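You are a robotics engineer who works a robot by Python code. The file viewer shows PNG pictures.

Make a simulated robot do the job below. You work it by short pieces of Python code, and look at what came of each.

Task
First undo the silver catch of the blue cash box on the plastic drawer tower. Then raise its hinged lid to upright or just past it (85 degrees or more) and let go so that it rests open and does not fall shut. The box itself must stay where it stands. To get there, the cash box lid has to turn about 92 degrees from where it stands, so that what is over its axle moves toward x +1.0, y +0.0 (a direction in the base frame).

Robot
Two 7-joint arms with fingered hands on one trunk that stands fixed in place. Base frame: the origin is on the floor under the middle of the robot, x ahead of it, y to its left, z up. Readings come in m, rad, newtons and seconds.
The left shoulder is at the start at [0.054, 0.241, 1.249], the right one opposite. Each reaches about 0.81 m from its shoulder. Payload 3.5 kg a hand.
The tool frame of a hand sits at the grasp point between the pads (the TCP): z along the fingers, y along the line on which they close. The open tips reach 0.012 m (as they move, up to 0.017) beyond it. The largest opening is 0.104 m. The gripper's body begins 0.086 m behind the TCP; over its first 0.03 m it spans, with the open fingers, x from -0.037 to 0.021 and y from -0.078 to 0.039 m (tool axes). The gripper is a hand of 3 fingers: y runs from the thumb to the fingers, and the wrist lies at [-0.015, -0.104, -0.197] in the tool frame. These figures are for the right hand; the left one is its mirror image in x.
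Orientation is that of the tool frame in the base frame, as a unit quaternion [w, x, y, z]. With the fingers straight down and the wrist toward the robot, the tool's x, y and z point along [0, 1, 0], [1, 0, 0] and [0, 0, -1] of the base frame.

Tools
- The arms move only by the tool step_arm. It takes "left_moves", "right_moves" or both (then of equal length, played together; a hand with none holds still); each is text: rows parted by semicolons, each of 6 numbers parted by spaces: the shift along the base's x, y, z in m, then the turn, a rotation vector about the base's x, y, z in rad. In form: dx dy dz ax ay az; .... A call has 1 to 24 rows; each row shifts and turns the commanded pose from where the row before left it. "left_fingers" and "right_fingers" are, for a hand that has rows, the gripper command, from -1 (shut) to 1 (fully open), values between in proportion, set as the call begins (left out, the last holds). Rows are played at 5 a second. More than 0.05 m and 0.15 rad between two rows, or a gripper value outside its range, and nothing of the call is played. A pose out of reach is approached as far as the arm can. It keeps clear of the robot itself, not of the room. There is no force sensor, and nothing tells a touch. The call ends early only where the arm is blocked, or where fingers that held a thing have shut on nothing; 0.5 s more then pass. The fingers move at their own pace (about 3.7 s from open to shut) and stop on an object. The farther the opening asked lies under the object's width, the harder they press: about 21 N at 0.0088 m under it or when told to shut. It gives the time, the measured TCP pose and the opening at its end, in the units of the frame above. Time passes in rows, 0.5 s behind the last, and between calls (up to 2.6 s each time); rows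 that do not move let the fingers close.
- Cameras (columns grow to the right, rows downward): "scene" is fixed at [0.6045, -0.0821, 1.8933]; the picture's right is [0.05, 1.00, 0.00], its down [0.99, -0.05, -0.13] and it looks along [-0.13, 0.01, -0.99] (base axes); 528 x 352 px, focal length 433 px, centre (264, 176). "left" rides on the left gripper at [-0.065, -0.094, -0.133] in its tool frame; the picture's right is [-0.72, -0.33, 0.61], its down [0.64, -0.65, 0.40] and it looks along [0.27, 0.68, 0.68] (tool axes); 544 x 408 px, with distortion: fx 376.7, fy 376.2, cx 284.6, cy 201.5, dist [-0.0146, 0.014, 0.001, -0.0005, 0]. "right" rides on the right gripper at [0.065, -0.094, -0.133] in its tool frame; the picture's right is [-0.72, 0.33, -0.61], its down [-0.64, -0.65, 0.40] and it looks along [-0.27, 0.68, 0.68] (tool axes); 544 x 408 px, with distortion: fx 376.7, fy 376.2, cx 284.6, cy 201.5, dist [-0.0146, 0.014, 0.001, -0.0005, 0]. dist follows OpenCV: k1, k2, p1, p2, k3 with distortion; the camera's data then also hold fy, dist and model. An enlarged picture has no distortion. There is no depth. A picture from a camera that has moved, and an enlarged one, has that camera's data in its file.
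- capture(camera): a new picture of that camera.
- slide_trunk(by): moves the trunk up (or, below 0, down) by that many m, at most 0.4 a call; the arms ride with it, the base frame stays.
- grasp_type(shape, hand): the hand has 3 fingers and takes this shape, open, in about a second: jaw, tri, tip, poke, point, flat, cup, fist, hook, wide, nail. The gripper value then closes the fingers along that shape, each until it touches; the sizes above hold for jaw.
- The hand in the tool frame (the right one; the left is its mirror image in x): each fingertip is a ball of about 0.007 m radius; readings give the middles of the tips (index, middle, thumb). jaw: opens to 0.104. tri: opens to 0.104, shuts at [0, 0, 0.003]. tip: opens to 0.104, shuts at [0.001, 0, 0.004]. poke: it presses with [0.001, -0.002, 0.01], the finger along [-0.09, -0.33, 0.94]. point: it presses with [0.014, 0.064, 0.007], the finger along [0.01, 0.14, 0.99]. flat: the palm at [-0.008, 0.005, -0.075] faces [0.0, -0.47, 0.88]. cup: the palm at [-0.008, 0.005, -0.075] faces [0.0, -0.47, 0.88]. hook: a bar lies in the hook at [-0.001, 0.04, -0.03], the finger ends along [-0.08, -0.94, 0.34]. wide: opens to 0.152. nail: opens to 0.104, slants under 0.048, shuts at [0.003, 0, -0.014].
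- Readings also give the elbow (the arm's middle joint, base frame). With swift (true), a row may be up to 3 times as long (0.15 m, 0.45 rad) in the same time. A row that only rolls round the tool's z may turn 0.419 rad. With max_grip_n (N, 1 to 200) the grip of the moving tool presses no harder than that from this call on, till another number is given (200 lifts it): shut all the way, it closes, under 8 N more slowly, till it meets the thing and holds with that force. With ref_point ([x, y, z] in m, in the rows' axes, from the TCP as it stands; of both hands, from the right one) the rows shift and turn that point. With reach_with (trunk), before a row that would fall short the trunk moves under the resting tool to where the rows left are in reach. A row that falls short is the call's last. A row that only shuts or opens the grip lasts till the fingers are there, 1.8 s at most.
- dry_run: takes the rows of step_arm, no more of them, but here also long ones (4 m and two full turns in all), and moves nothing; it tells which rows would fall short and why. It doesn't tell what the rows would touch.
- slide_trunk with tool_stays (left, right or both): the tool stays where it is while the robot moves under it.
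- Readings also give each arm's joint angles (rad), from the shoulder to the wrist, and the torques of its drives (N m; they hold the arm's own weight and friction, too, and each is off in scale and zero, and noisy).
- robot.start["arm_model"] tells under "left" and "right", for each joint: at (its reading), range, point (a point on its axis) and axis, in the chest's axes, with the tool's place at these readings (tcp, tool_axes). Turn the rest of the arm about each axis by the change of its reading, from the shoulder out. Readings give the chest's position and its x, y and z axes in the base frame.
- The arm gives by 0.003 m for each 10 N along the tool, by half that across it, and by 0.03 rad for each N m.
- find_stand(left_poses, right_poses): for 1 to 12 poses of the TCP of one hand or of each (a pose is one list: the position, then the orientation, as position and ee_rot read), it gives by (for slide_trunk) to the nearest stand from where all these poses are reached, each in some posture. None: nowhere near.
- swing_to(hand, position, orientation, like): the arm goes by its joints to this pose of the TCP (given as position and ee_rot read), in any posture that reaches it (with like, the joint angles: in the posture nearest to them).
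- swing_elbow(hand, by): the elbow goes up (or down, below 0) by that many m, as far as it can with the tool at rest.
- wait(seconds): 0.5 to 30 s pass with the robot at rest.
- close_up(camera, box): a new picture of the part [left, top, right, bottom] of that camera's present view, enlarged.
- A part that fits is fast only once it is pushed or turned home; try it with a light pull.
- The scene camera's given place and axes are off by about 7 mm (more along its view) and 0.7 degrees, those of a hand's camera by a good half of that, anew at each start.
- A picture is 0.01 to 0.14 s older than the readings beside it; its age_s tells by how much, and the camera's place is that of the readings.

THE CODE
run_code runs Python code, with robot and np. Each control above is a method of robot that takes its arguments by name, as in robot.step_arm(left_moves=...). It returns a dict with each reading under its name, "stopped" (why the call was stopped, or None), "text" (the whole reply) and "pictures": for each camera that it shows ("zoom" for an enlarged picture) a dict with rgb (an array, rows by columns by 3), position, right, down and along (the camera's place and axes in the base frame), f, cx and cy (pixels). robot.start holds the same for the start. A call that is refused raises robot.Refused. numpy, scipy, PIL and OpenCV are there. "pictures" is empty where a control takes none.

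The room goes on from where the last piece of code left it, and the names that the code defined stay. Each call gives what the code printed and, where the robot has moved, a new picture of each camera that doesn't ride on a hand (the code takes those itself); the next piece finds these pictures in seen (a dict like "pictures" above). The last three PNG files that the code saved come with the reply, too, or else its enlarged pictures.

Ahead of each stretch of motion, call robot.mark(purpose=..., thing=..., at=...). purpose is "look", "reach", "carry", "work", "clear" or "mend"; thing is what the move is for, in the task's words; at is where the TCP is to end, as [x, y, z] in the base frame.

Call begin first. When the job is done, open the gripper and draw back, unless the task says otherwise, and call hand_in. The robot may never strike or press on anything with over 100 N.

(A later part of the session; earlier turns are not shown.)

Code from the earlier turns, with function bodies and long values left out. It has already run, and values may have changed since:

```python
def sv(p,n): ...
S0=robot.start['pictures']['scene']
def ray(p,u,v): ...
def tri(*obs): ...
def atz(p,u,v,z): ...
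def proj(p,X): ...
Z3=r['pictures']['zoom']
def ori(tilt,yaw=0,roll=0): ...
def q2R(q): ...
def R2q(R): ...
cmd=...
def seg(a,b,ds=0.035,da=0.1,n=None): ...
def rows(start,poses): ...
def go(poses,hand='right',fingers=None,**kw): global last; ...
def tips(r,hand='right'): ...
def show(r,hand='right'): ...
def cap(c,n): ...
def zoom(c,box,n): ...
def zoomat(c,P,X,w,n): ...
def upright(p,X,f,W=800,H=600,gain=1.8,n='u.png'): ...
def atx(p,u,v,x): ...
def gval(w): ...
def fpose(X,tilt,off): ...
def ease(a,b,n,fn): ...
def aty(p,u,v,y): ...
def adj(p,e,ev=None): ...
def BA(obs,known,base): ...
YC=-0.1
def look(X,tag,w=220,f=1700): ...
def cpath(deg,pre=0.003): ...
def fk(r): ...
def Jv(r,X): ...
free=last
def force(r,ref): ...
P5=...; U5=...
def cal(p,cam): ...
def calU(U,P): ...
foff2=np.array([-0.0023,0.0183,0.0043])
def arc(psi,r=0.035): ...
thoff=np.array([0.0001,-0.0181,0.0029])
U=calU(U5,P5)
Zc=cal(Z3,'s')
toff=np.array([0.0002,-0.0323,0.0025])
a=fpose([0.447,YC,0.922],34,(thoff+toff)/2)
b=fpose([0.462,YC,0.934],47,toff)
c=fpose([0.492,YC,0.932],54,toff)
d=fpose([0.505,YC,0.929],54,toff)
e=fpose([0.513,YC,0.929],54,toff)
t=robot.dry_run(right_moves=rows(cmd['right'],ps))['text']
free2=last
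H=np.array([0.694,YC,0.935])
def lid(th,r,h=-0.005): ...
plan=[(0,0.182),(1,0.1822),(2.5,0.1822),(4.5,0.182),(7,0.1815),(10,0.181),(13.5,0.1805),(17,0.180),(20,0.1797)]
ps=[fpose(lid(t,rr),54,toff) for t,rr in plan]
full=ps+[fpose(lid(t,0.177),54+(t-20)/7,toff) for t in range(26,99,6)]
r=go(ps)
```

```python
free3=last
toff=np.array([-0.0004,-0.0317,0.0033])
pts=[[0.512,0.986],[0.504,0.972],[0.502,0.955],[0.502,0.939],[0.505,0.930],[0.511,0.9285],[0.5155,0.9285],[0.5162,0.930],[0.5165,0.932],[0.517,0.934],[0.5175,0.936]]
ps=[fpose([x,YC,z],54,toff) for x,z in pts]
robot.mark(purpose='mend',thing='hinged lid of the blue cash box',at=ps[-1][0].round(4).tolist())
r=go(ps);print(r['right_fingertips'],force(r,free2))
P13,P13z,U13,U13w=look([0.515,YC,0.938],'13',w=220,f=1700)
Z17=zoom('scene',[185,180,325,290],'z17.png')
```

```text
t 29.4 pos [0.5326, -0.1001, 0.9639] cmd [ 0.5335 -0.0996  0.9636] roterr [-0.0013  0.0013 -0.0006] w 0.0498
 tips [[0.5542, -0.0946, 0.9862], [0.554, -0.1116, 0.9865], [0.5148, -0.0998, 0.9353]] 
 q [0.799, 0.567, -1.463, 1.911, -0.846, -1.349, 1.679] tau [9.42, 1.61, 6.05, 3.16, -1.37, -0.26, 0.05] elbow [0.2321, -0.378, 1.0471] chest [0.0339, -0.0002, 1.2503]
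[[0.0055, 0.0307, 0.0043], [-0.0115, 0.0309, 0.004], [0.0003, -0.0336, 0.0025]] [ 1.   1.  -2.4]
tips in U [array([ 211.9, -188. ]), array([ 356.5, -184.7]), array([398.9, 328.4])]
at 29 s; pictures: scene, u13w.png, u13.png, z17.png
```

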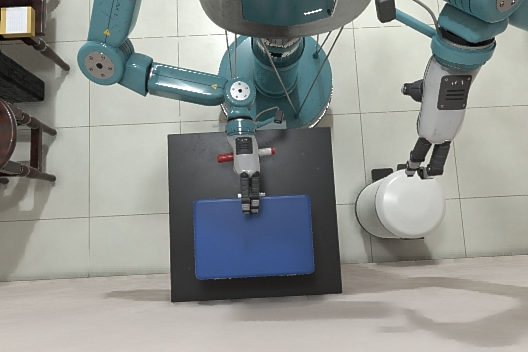

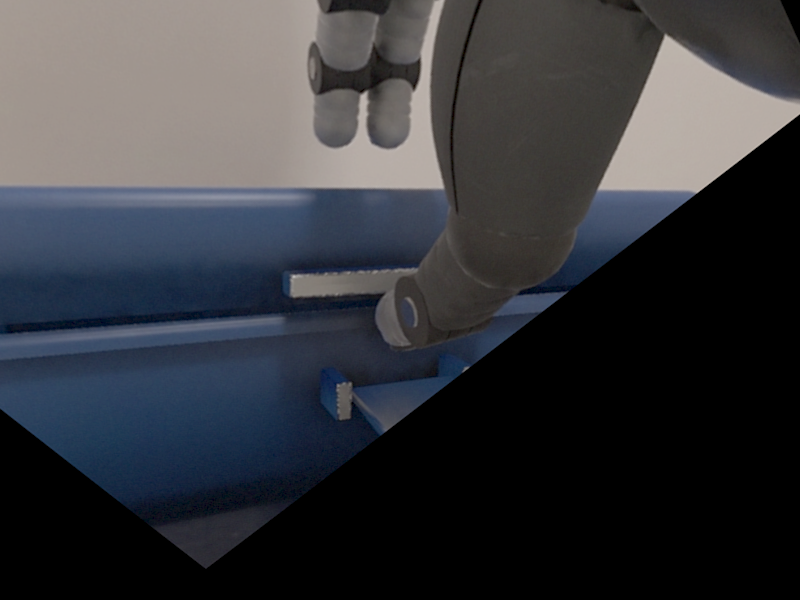

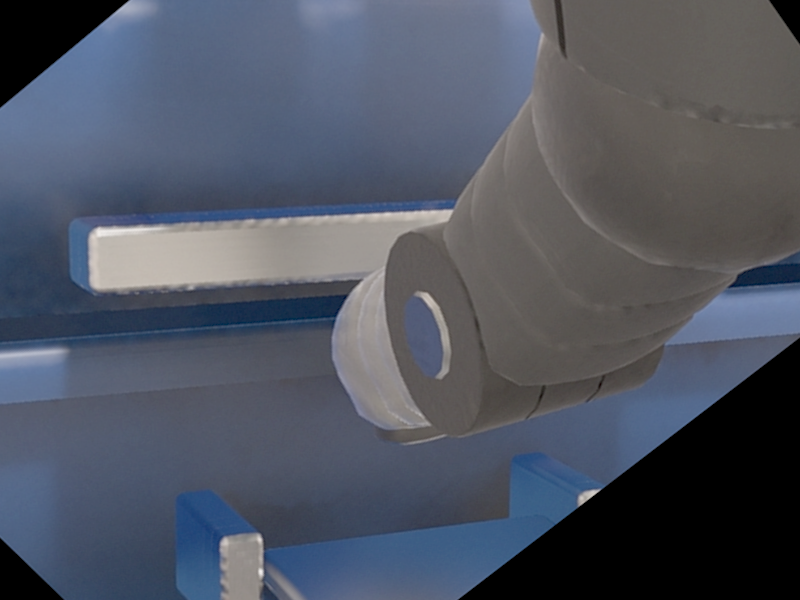

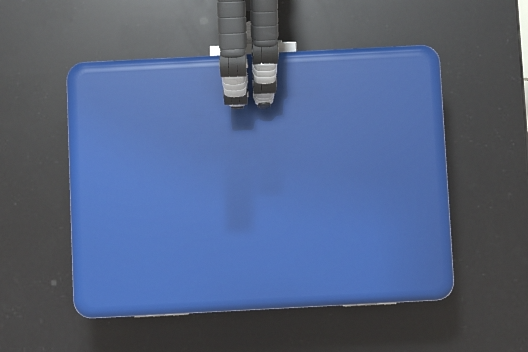

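```python
toff=np.array([0.0003,-0.0336,0.0025])
plan=[(2.5,0.1778),(3.5,0.177),(5,0.176),(7,0.1755),(9.5,0.175),(12,0.1748)]
ps=[fpose(lid(t,rr),54,toff) for t,rr in plan]
robot.mark(purpose='work',thing='hinged lid of the blue cash box',at=ps[-1][0].round(4).tolist())
r=go(ps);print(r['right_fingertips'],force(r,free3))
P14,P14z,U14,U14w=look(lid(12,0.18,0),'14',w=220,f=1700)
Z18=zoom('scene',[185,180,325,290],'z18.png')
```

```text
t 31.1 pos [0.5403, -0.1025, 0.995] cmd [ 0.5397 -0.1003  0.9951] roterr [-0.0019  0.0032 -0.0025] w 0.0473
 tips [[0.5619, -0.097, 1.0172], [0.5617, -0.114, 1.0176], [0.5233, -0.1021, 0.9692]] 
 q [0.852, 0.585, -1.436, 1.981, -0.766, -1.365, 1.611] tau [9.96, 1.45, 6.42, 2.49, -1.23, -0.1, -0.02] elbow [0.2395, -0.382, 1.0604] chest [0.0336, -0.0002, 1.2508]
[[0.0055, 0.0307, 0.0043], [-0.0115, 0.0309, 0.004], [0.0004, -0.0309, 0.0015]] [-1.2  0.5 -1.5]
tips in U [array([ 213.3, -152.6]), array([ 354.9, -150. ]), array([397. , 323.5])]
at 31 s; pictures: scene, u14w.png, u14.png, z18.png
```

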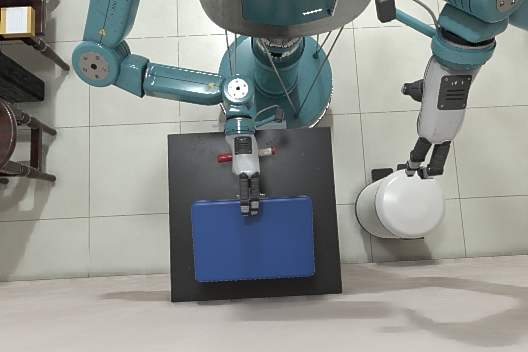

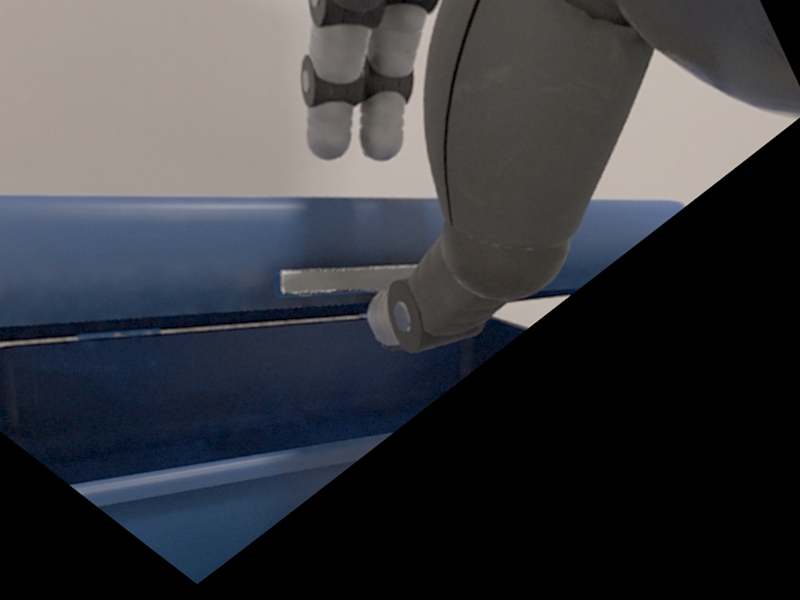

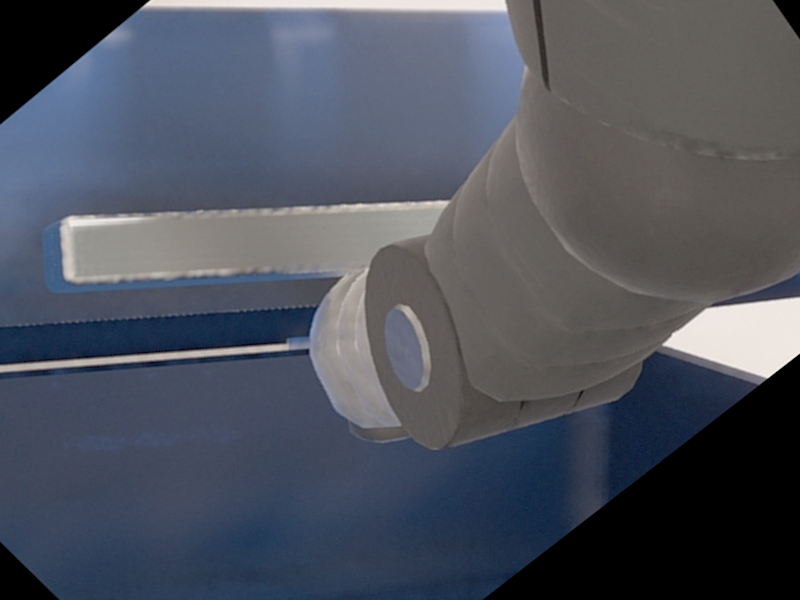

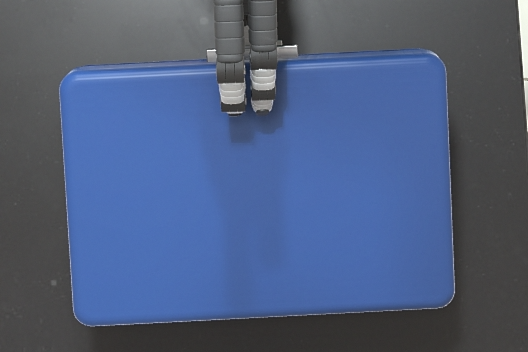

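```python
U=calU(U14,P14);Z=cal(Z18,'s')
B,e=tri((U,61,216),(Z,297.5,45));print('barL top',B,e,aty(U,61,216,-0.0695),aty(U,66,283,-0.0695))
def polar(X): d=np.array(X)-H;return round(float(np.hypot(d[0],d[2])),4),round(float(np.degrees(np.arctan2(d[2],-d[0]))),1)
print(polar(B),polar([0.515,0,0.9441]),polar(tips(last)[2]))
Z19=zoom('scene',[222,175,282,215],'z19.png')
```

```text
barL top [ 0.5206 -0.0694  0.9811] [0.0004, 0.0004] [ 0.5228 -0.0695  0.9808] [ 0.5216 -0.0695  0.9751]
(0.1794, 14.9) (0.1792, 2.9) (0.1741, 11.3)
at 31 s; pictures: z19.png
```

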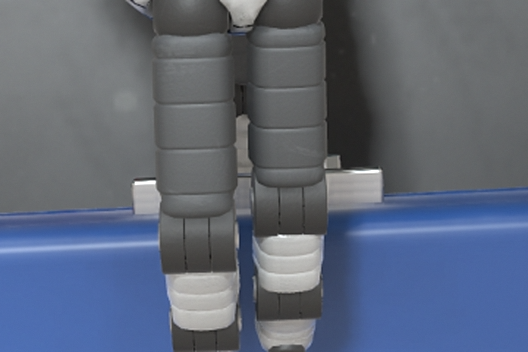

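```python
angs=[14,17,20.5,24,28,32,36,40,44,47.5,50]
ps=[fpose(lid(t,0.1748-0.0015*(t-12)/38),54+(t-12)*0.08,toff) for t in angs]
robot.mark(purpose='work',thing='hinged lid of the blue cash box',at=ps[-1][0].round(4).tolist())
r=go(ps);print(r['right_fingertips'],force(r,free3),polar(tips(last)[2]))
P15,P15z,U15,U15w=look(lid(50,0.18,0),'15',w=220,f=1700)
Z20=zoom('scene',[165,170,345,310],'z20.png')
```

```text
t 33.8 pos [0.594, -0.1013, 1.0942] cmd [ 0.595  -0.1003  1.0941] roterr [-0.0051  0.0037  0.0005] w 0.0465
 tips [[0.6144, -0.0957, 1.1175], [0.6143, -0.1127, 1.1179], [0.579, -0.1012, 1.0663]] 
 q [1.054, 0.567, -1.319, 1.976, -0.548, -1.312, 1.475] tau [10.75, 1.75, 6.7, 2.18, -1.05, 0.1, 0.03] elbow [0.2775, -0.3777, 1.0974] chest [0.0335, -0.0002, 1.2508]
[[0.0055, 0.0307, 0.0043], [-0.0115, 0.0309, 0.004], [0.0002, -0.0316, 0.0027]] [-3.3 -0.3 -1.2] (0.1745, 48.8)
tips in U [array([ 230.8, -132. ]), array([ 373.6, -126.3]), array([408.5, 367.8])]
at 34 s; pictures: scene, u15w.png, u15.png, z20.png
```

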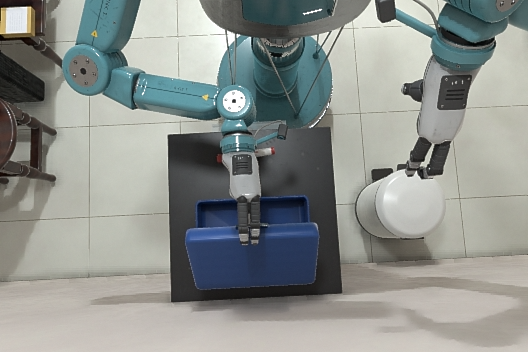

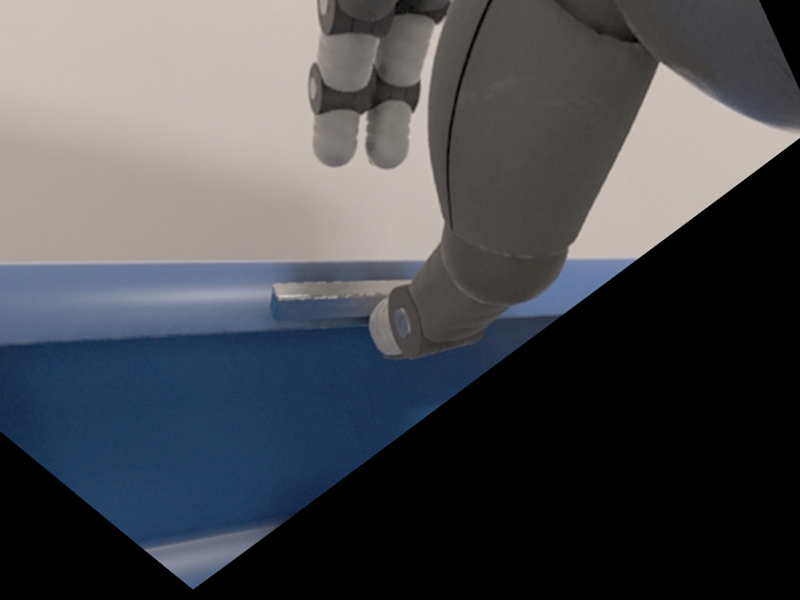

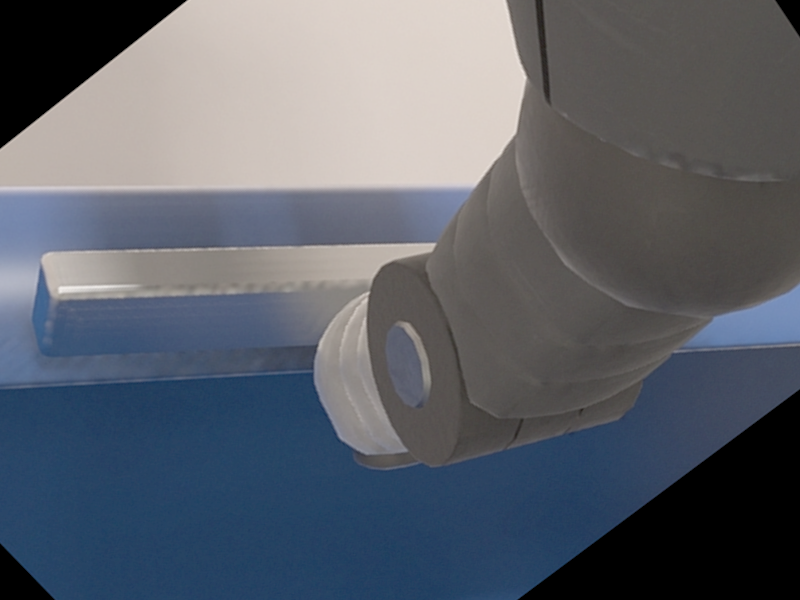

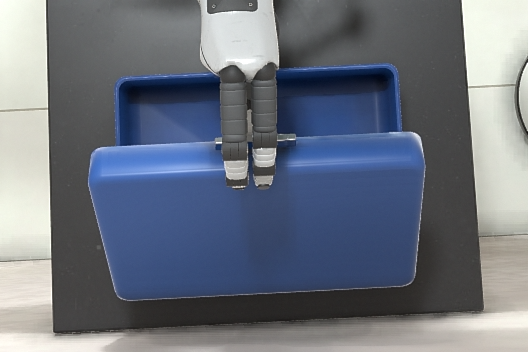

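```python
U=calU(U15,P15);Z=cal(Z20,'s')
B,e=tri((U,42,253),(Z,296,138));print('barL top',B,e,polar(B))
angs=[53,57,61,65,69,72.5,75.5,78,80,82]
ps=[fpose(lid(t,0.1733-0.001*(t-50)/32),57+(t-50)*0.15,toff) for t in angs]
robot.mark(purpose='work',thing='hinged lid of the blue cash box',at=ps[-1][0].round(4).tolist())
r=go(ps);print(r['right_fingertips'],force(r,free3),polar(tips(last)[2]))
P16,P16z,U16,U16w=look(lid(84,0.18,0),'16',w=240,f=1500)
Z21=zoom('scene',[155,180,355,340],'z21.png')
```

```text
barL top [ 0.5877 -0.069   1.0773] [0.0008, 0.0008] (0.1776, 53.2)
t 36.1 pos [0.6779, -0.102, 1.1345] cmd [ 0.6787 -0.1003  1.1357] roterr [-0.0027  0.0019  0.0017] w 0.0469
 tips [[0.6962, -0.0964, 1.1595], [0.6961, -0.1134, 1.1598], [0.6651, -0.1025, 1.1063]] 
 q [1.175, 0.471, -1.272, 1.66, -0.552, -1.094, 1.543] tau [12.48, 0.35, 6.32, 1.83, -0.86, 0.07, 0.08] elbow [0.3058, -0.3492, 1.1223] chest [0.0339, -0.0002, 1.2502]
[[0.0055, 0.0307, 0.0043], [-0.0115, 0.0309, 0.004], [-0.0004, -0.0309, 0.0021]] [-6.  -0.9 -1.5] (0.1737, 80.4)
tips in U [array([312. , -63.6]), array([436.9, -55. ]), array([455.7, 372.1])]
at 36 s; pictures: scene, u16w.png, u16.png, z21.png
```

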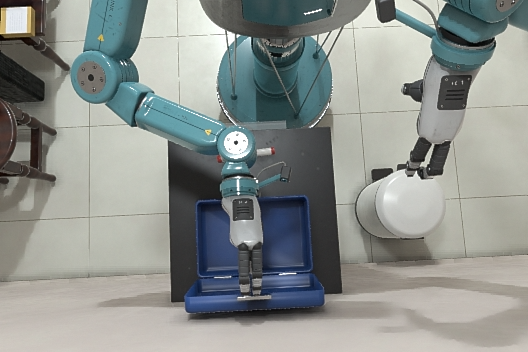

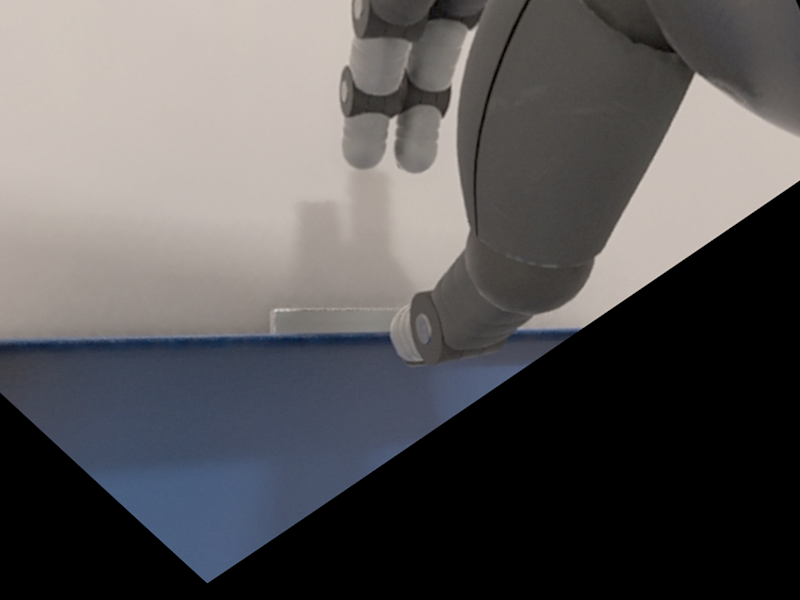

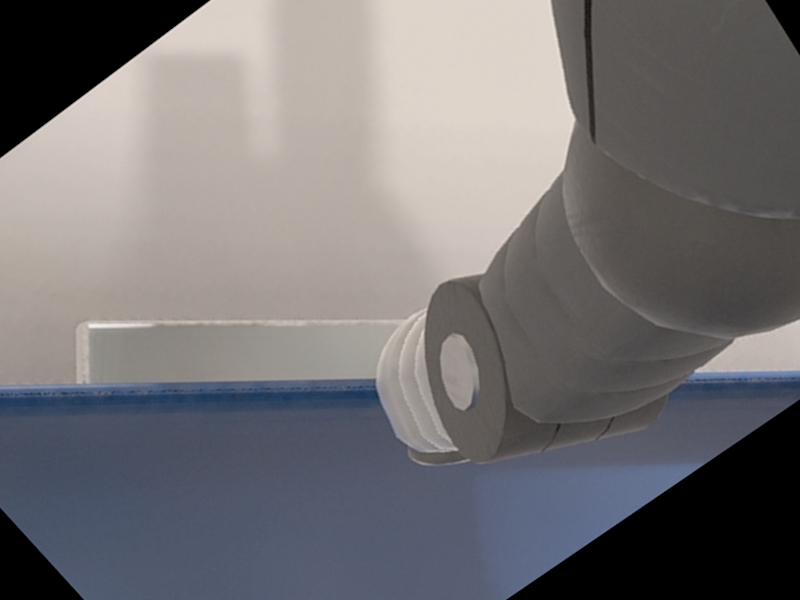

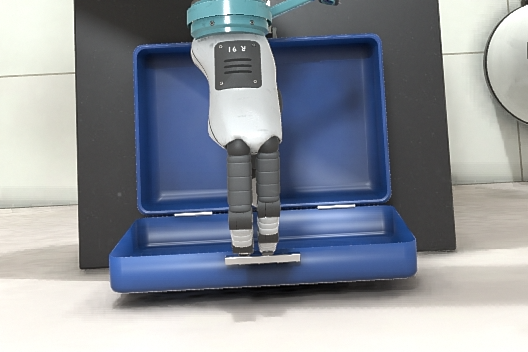

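```python
U=calU(U16,P16);Z=cal(Z21,'s')
B,e=tri((U,78,322),(Z,300,260));print('barL top',B,e,polar(B),'lid angle',polar(B)[1]-2.9)
tgt=(np.array([0.53,-0.19,1.21]),ori(45))
ps=ease(cmd['right'],tgt,9,lambda s:0.5-0.5*np.cos(np.pi*s))
print(robot.dry_run(right_moves=rows(cmd['right'],ps))['text'])
```

```text
barL top [ 0.7167 -0.0705  1.1104] [0.0001, 0.0001] (0.1769, 97.4) lid angle 94.5
every row is in reach
right fingertips at the last pose, as now bent (base frame): [[0.554, -0.184, 1.229], [0.554, -0.201, 1.229], [0.509, -0.19, 1.186]]
at 36 s; pictures: scene
```

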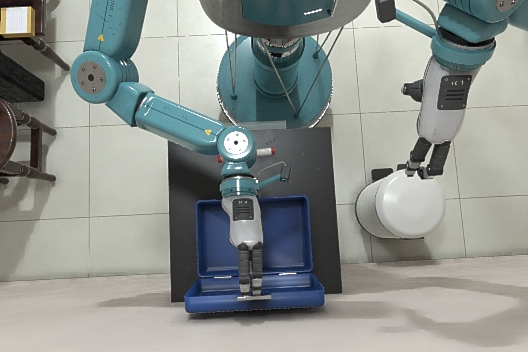

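```python
robot.mark(purpose='clear',thing='hinged lid of the blue cash box',at=tgt[0].tolist())
r=go(ps,fingers=1)
Z22=zoom('scene',[155,180,355,340],'z22.png')
Z23=zoom('scene',[160,120,360,310],'z23.png')
P17=cap('right','p17.png');U17=upright(P17,[0.70,-0.1,1.07],450,n='u17.png')
print(proj(calU(U17,P17),B))
import os; os.utime('z22.png');os.utime('z23.png')
```

```text
t 38.5 pos [0.5271, -0.191, 1.2102] cmd [ 0.53 -0.19  1.21] roterr [0.0041 0.005  0.0048] w 0.104
 tips [[0.5712, -0.185, 1.2497], [0.572, -0.2021, 1.249], [0.4864, -0.1901, 1.1674]] 
 q [1.309, 0.916, -1.056, 2.4, 0.202, -1.48, 1.243] tau [9.0, 1.98, 6.03, -0.4, -0.86, 0.26, 0.04] elbow [0.249, -0.4629, 1.1935] chest [0.0338, -0.0002, 1.2505]
[366.53841282 245.39646608]
at 38 s; pictures: scene, u17.png, z22.png, z23.png
```

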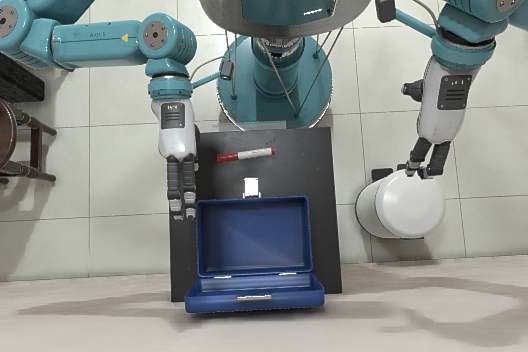

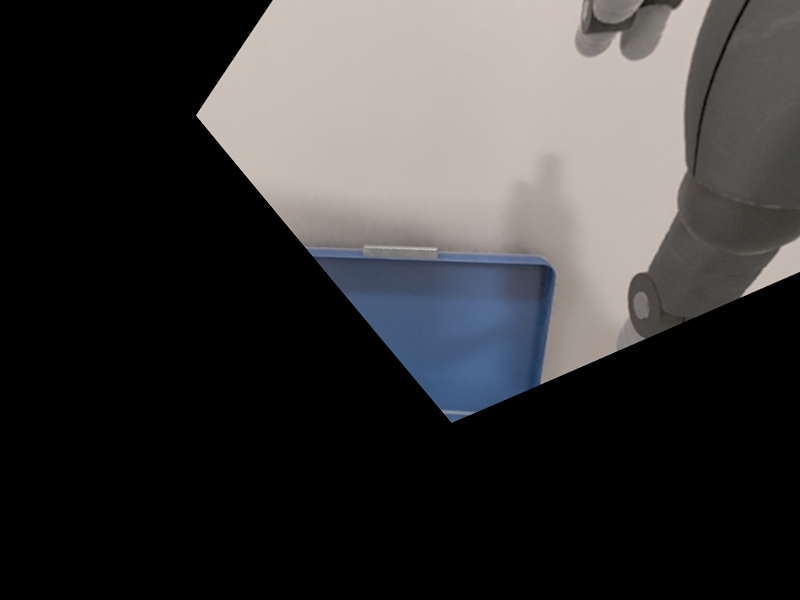

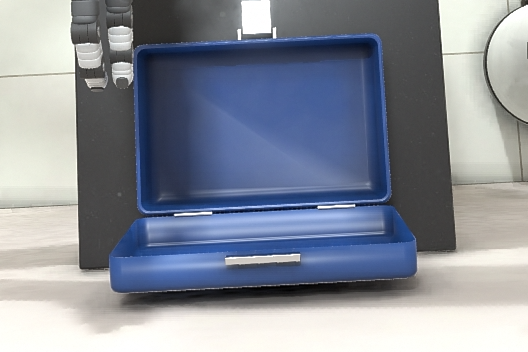

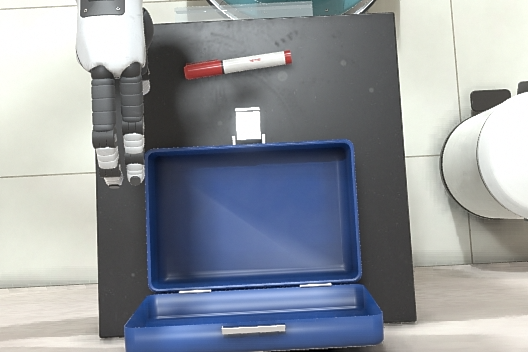

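Request:
hand_in()

```text
Handed in.
```

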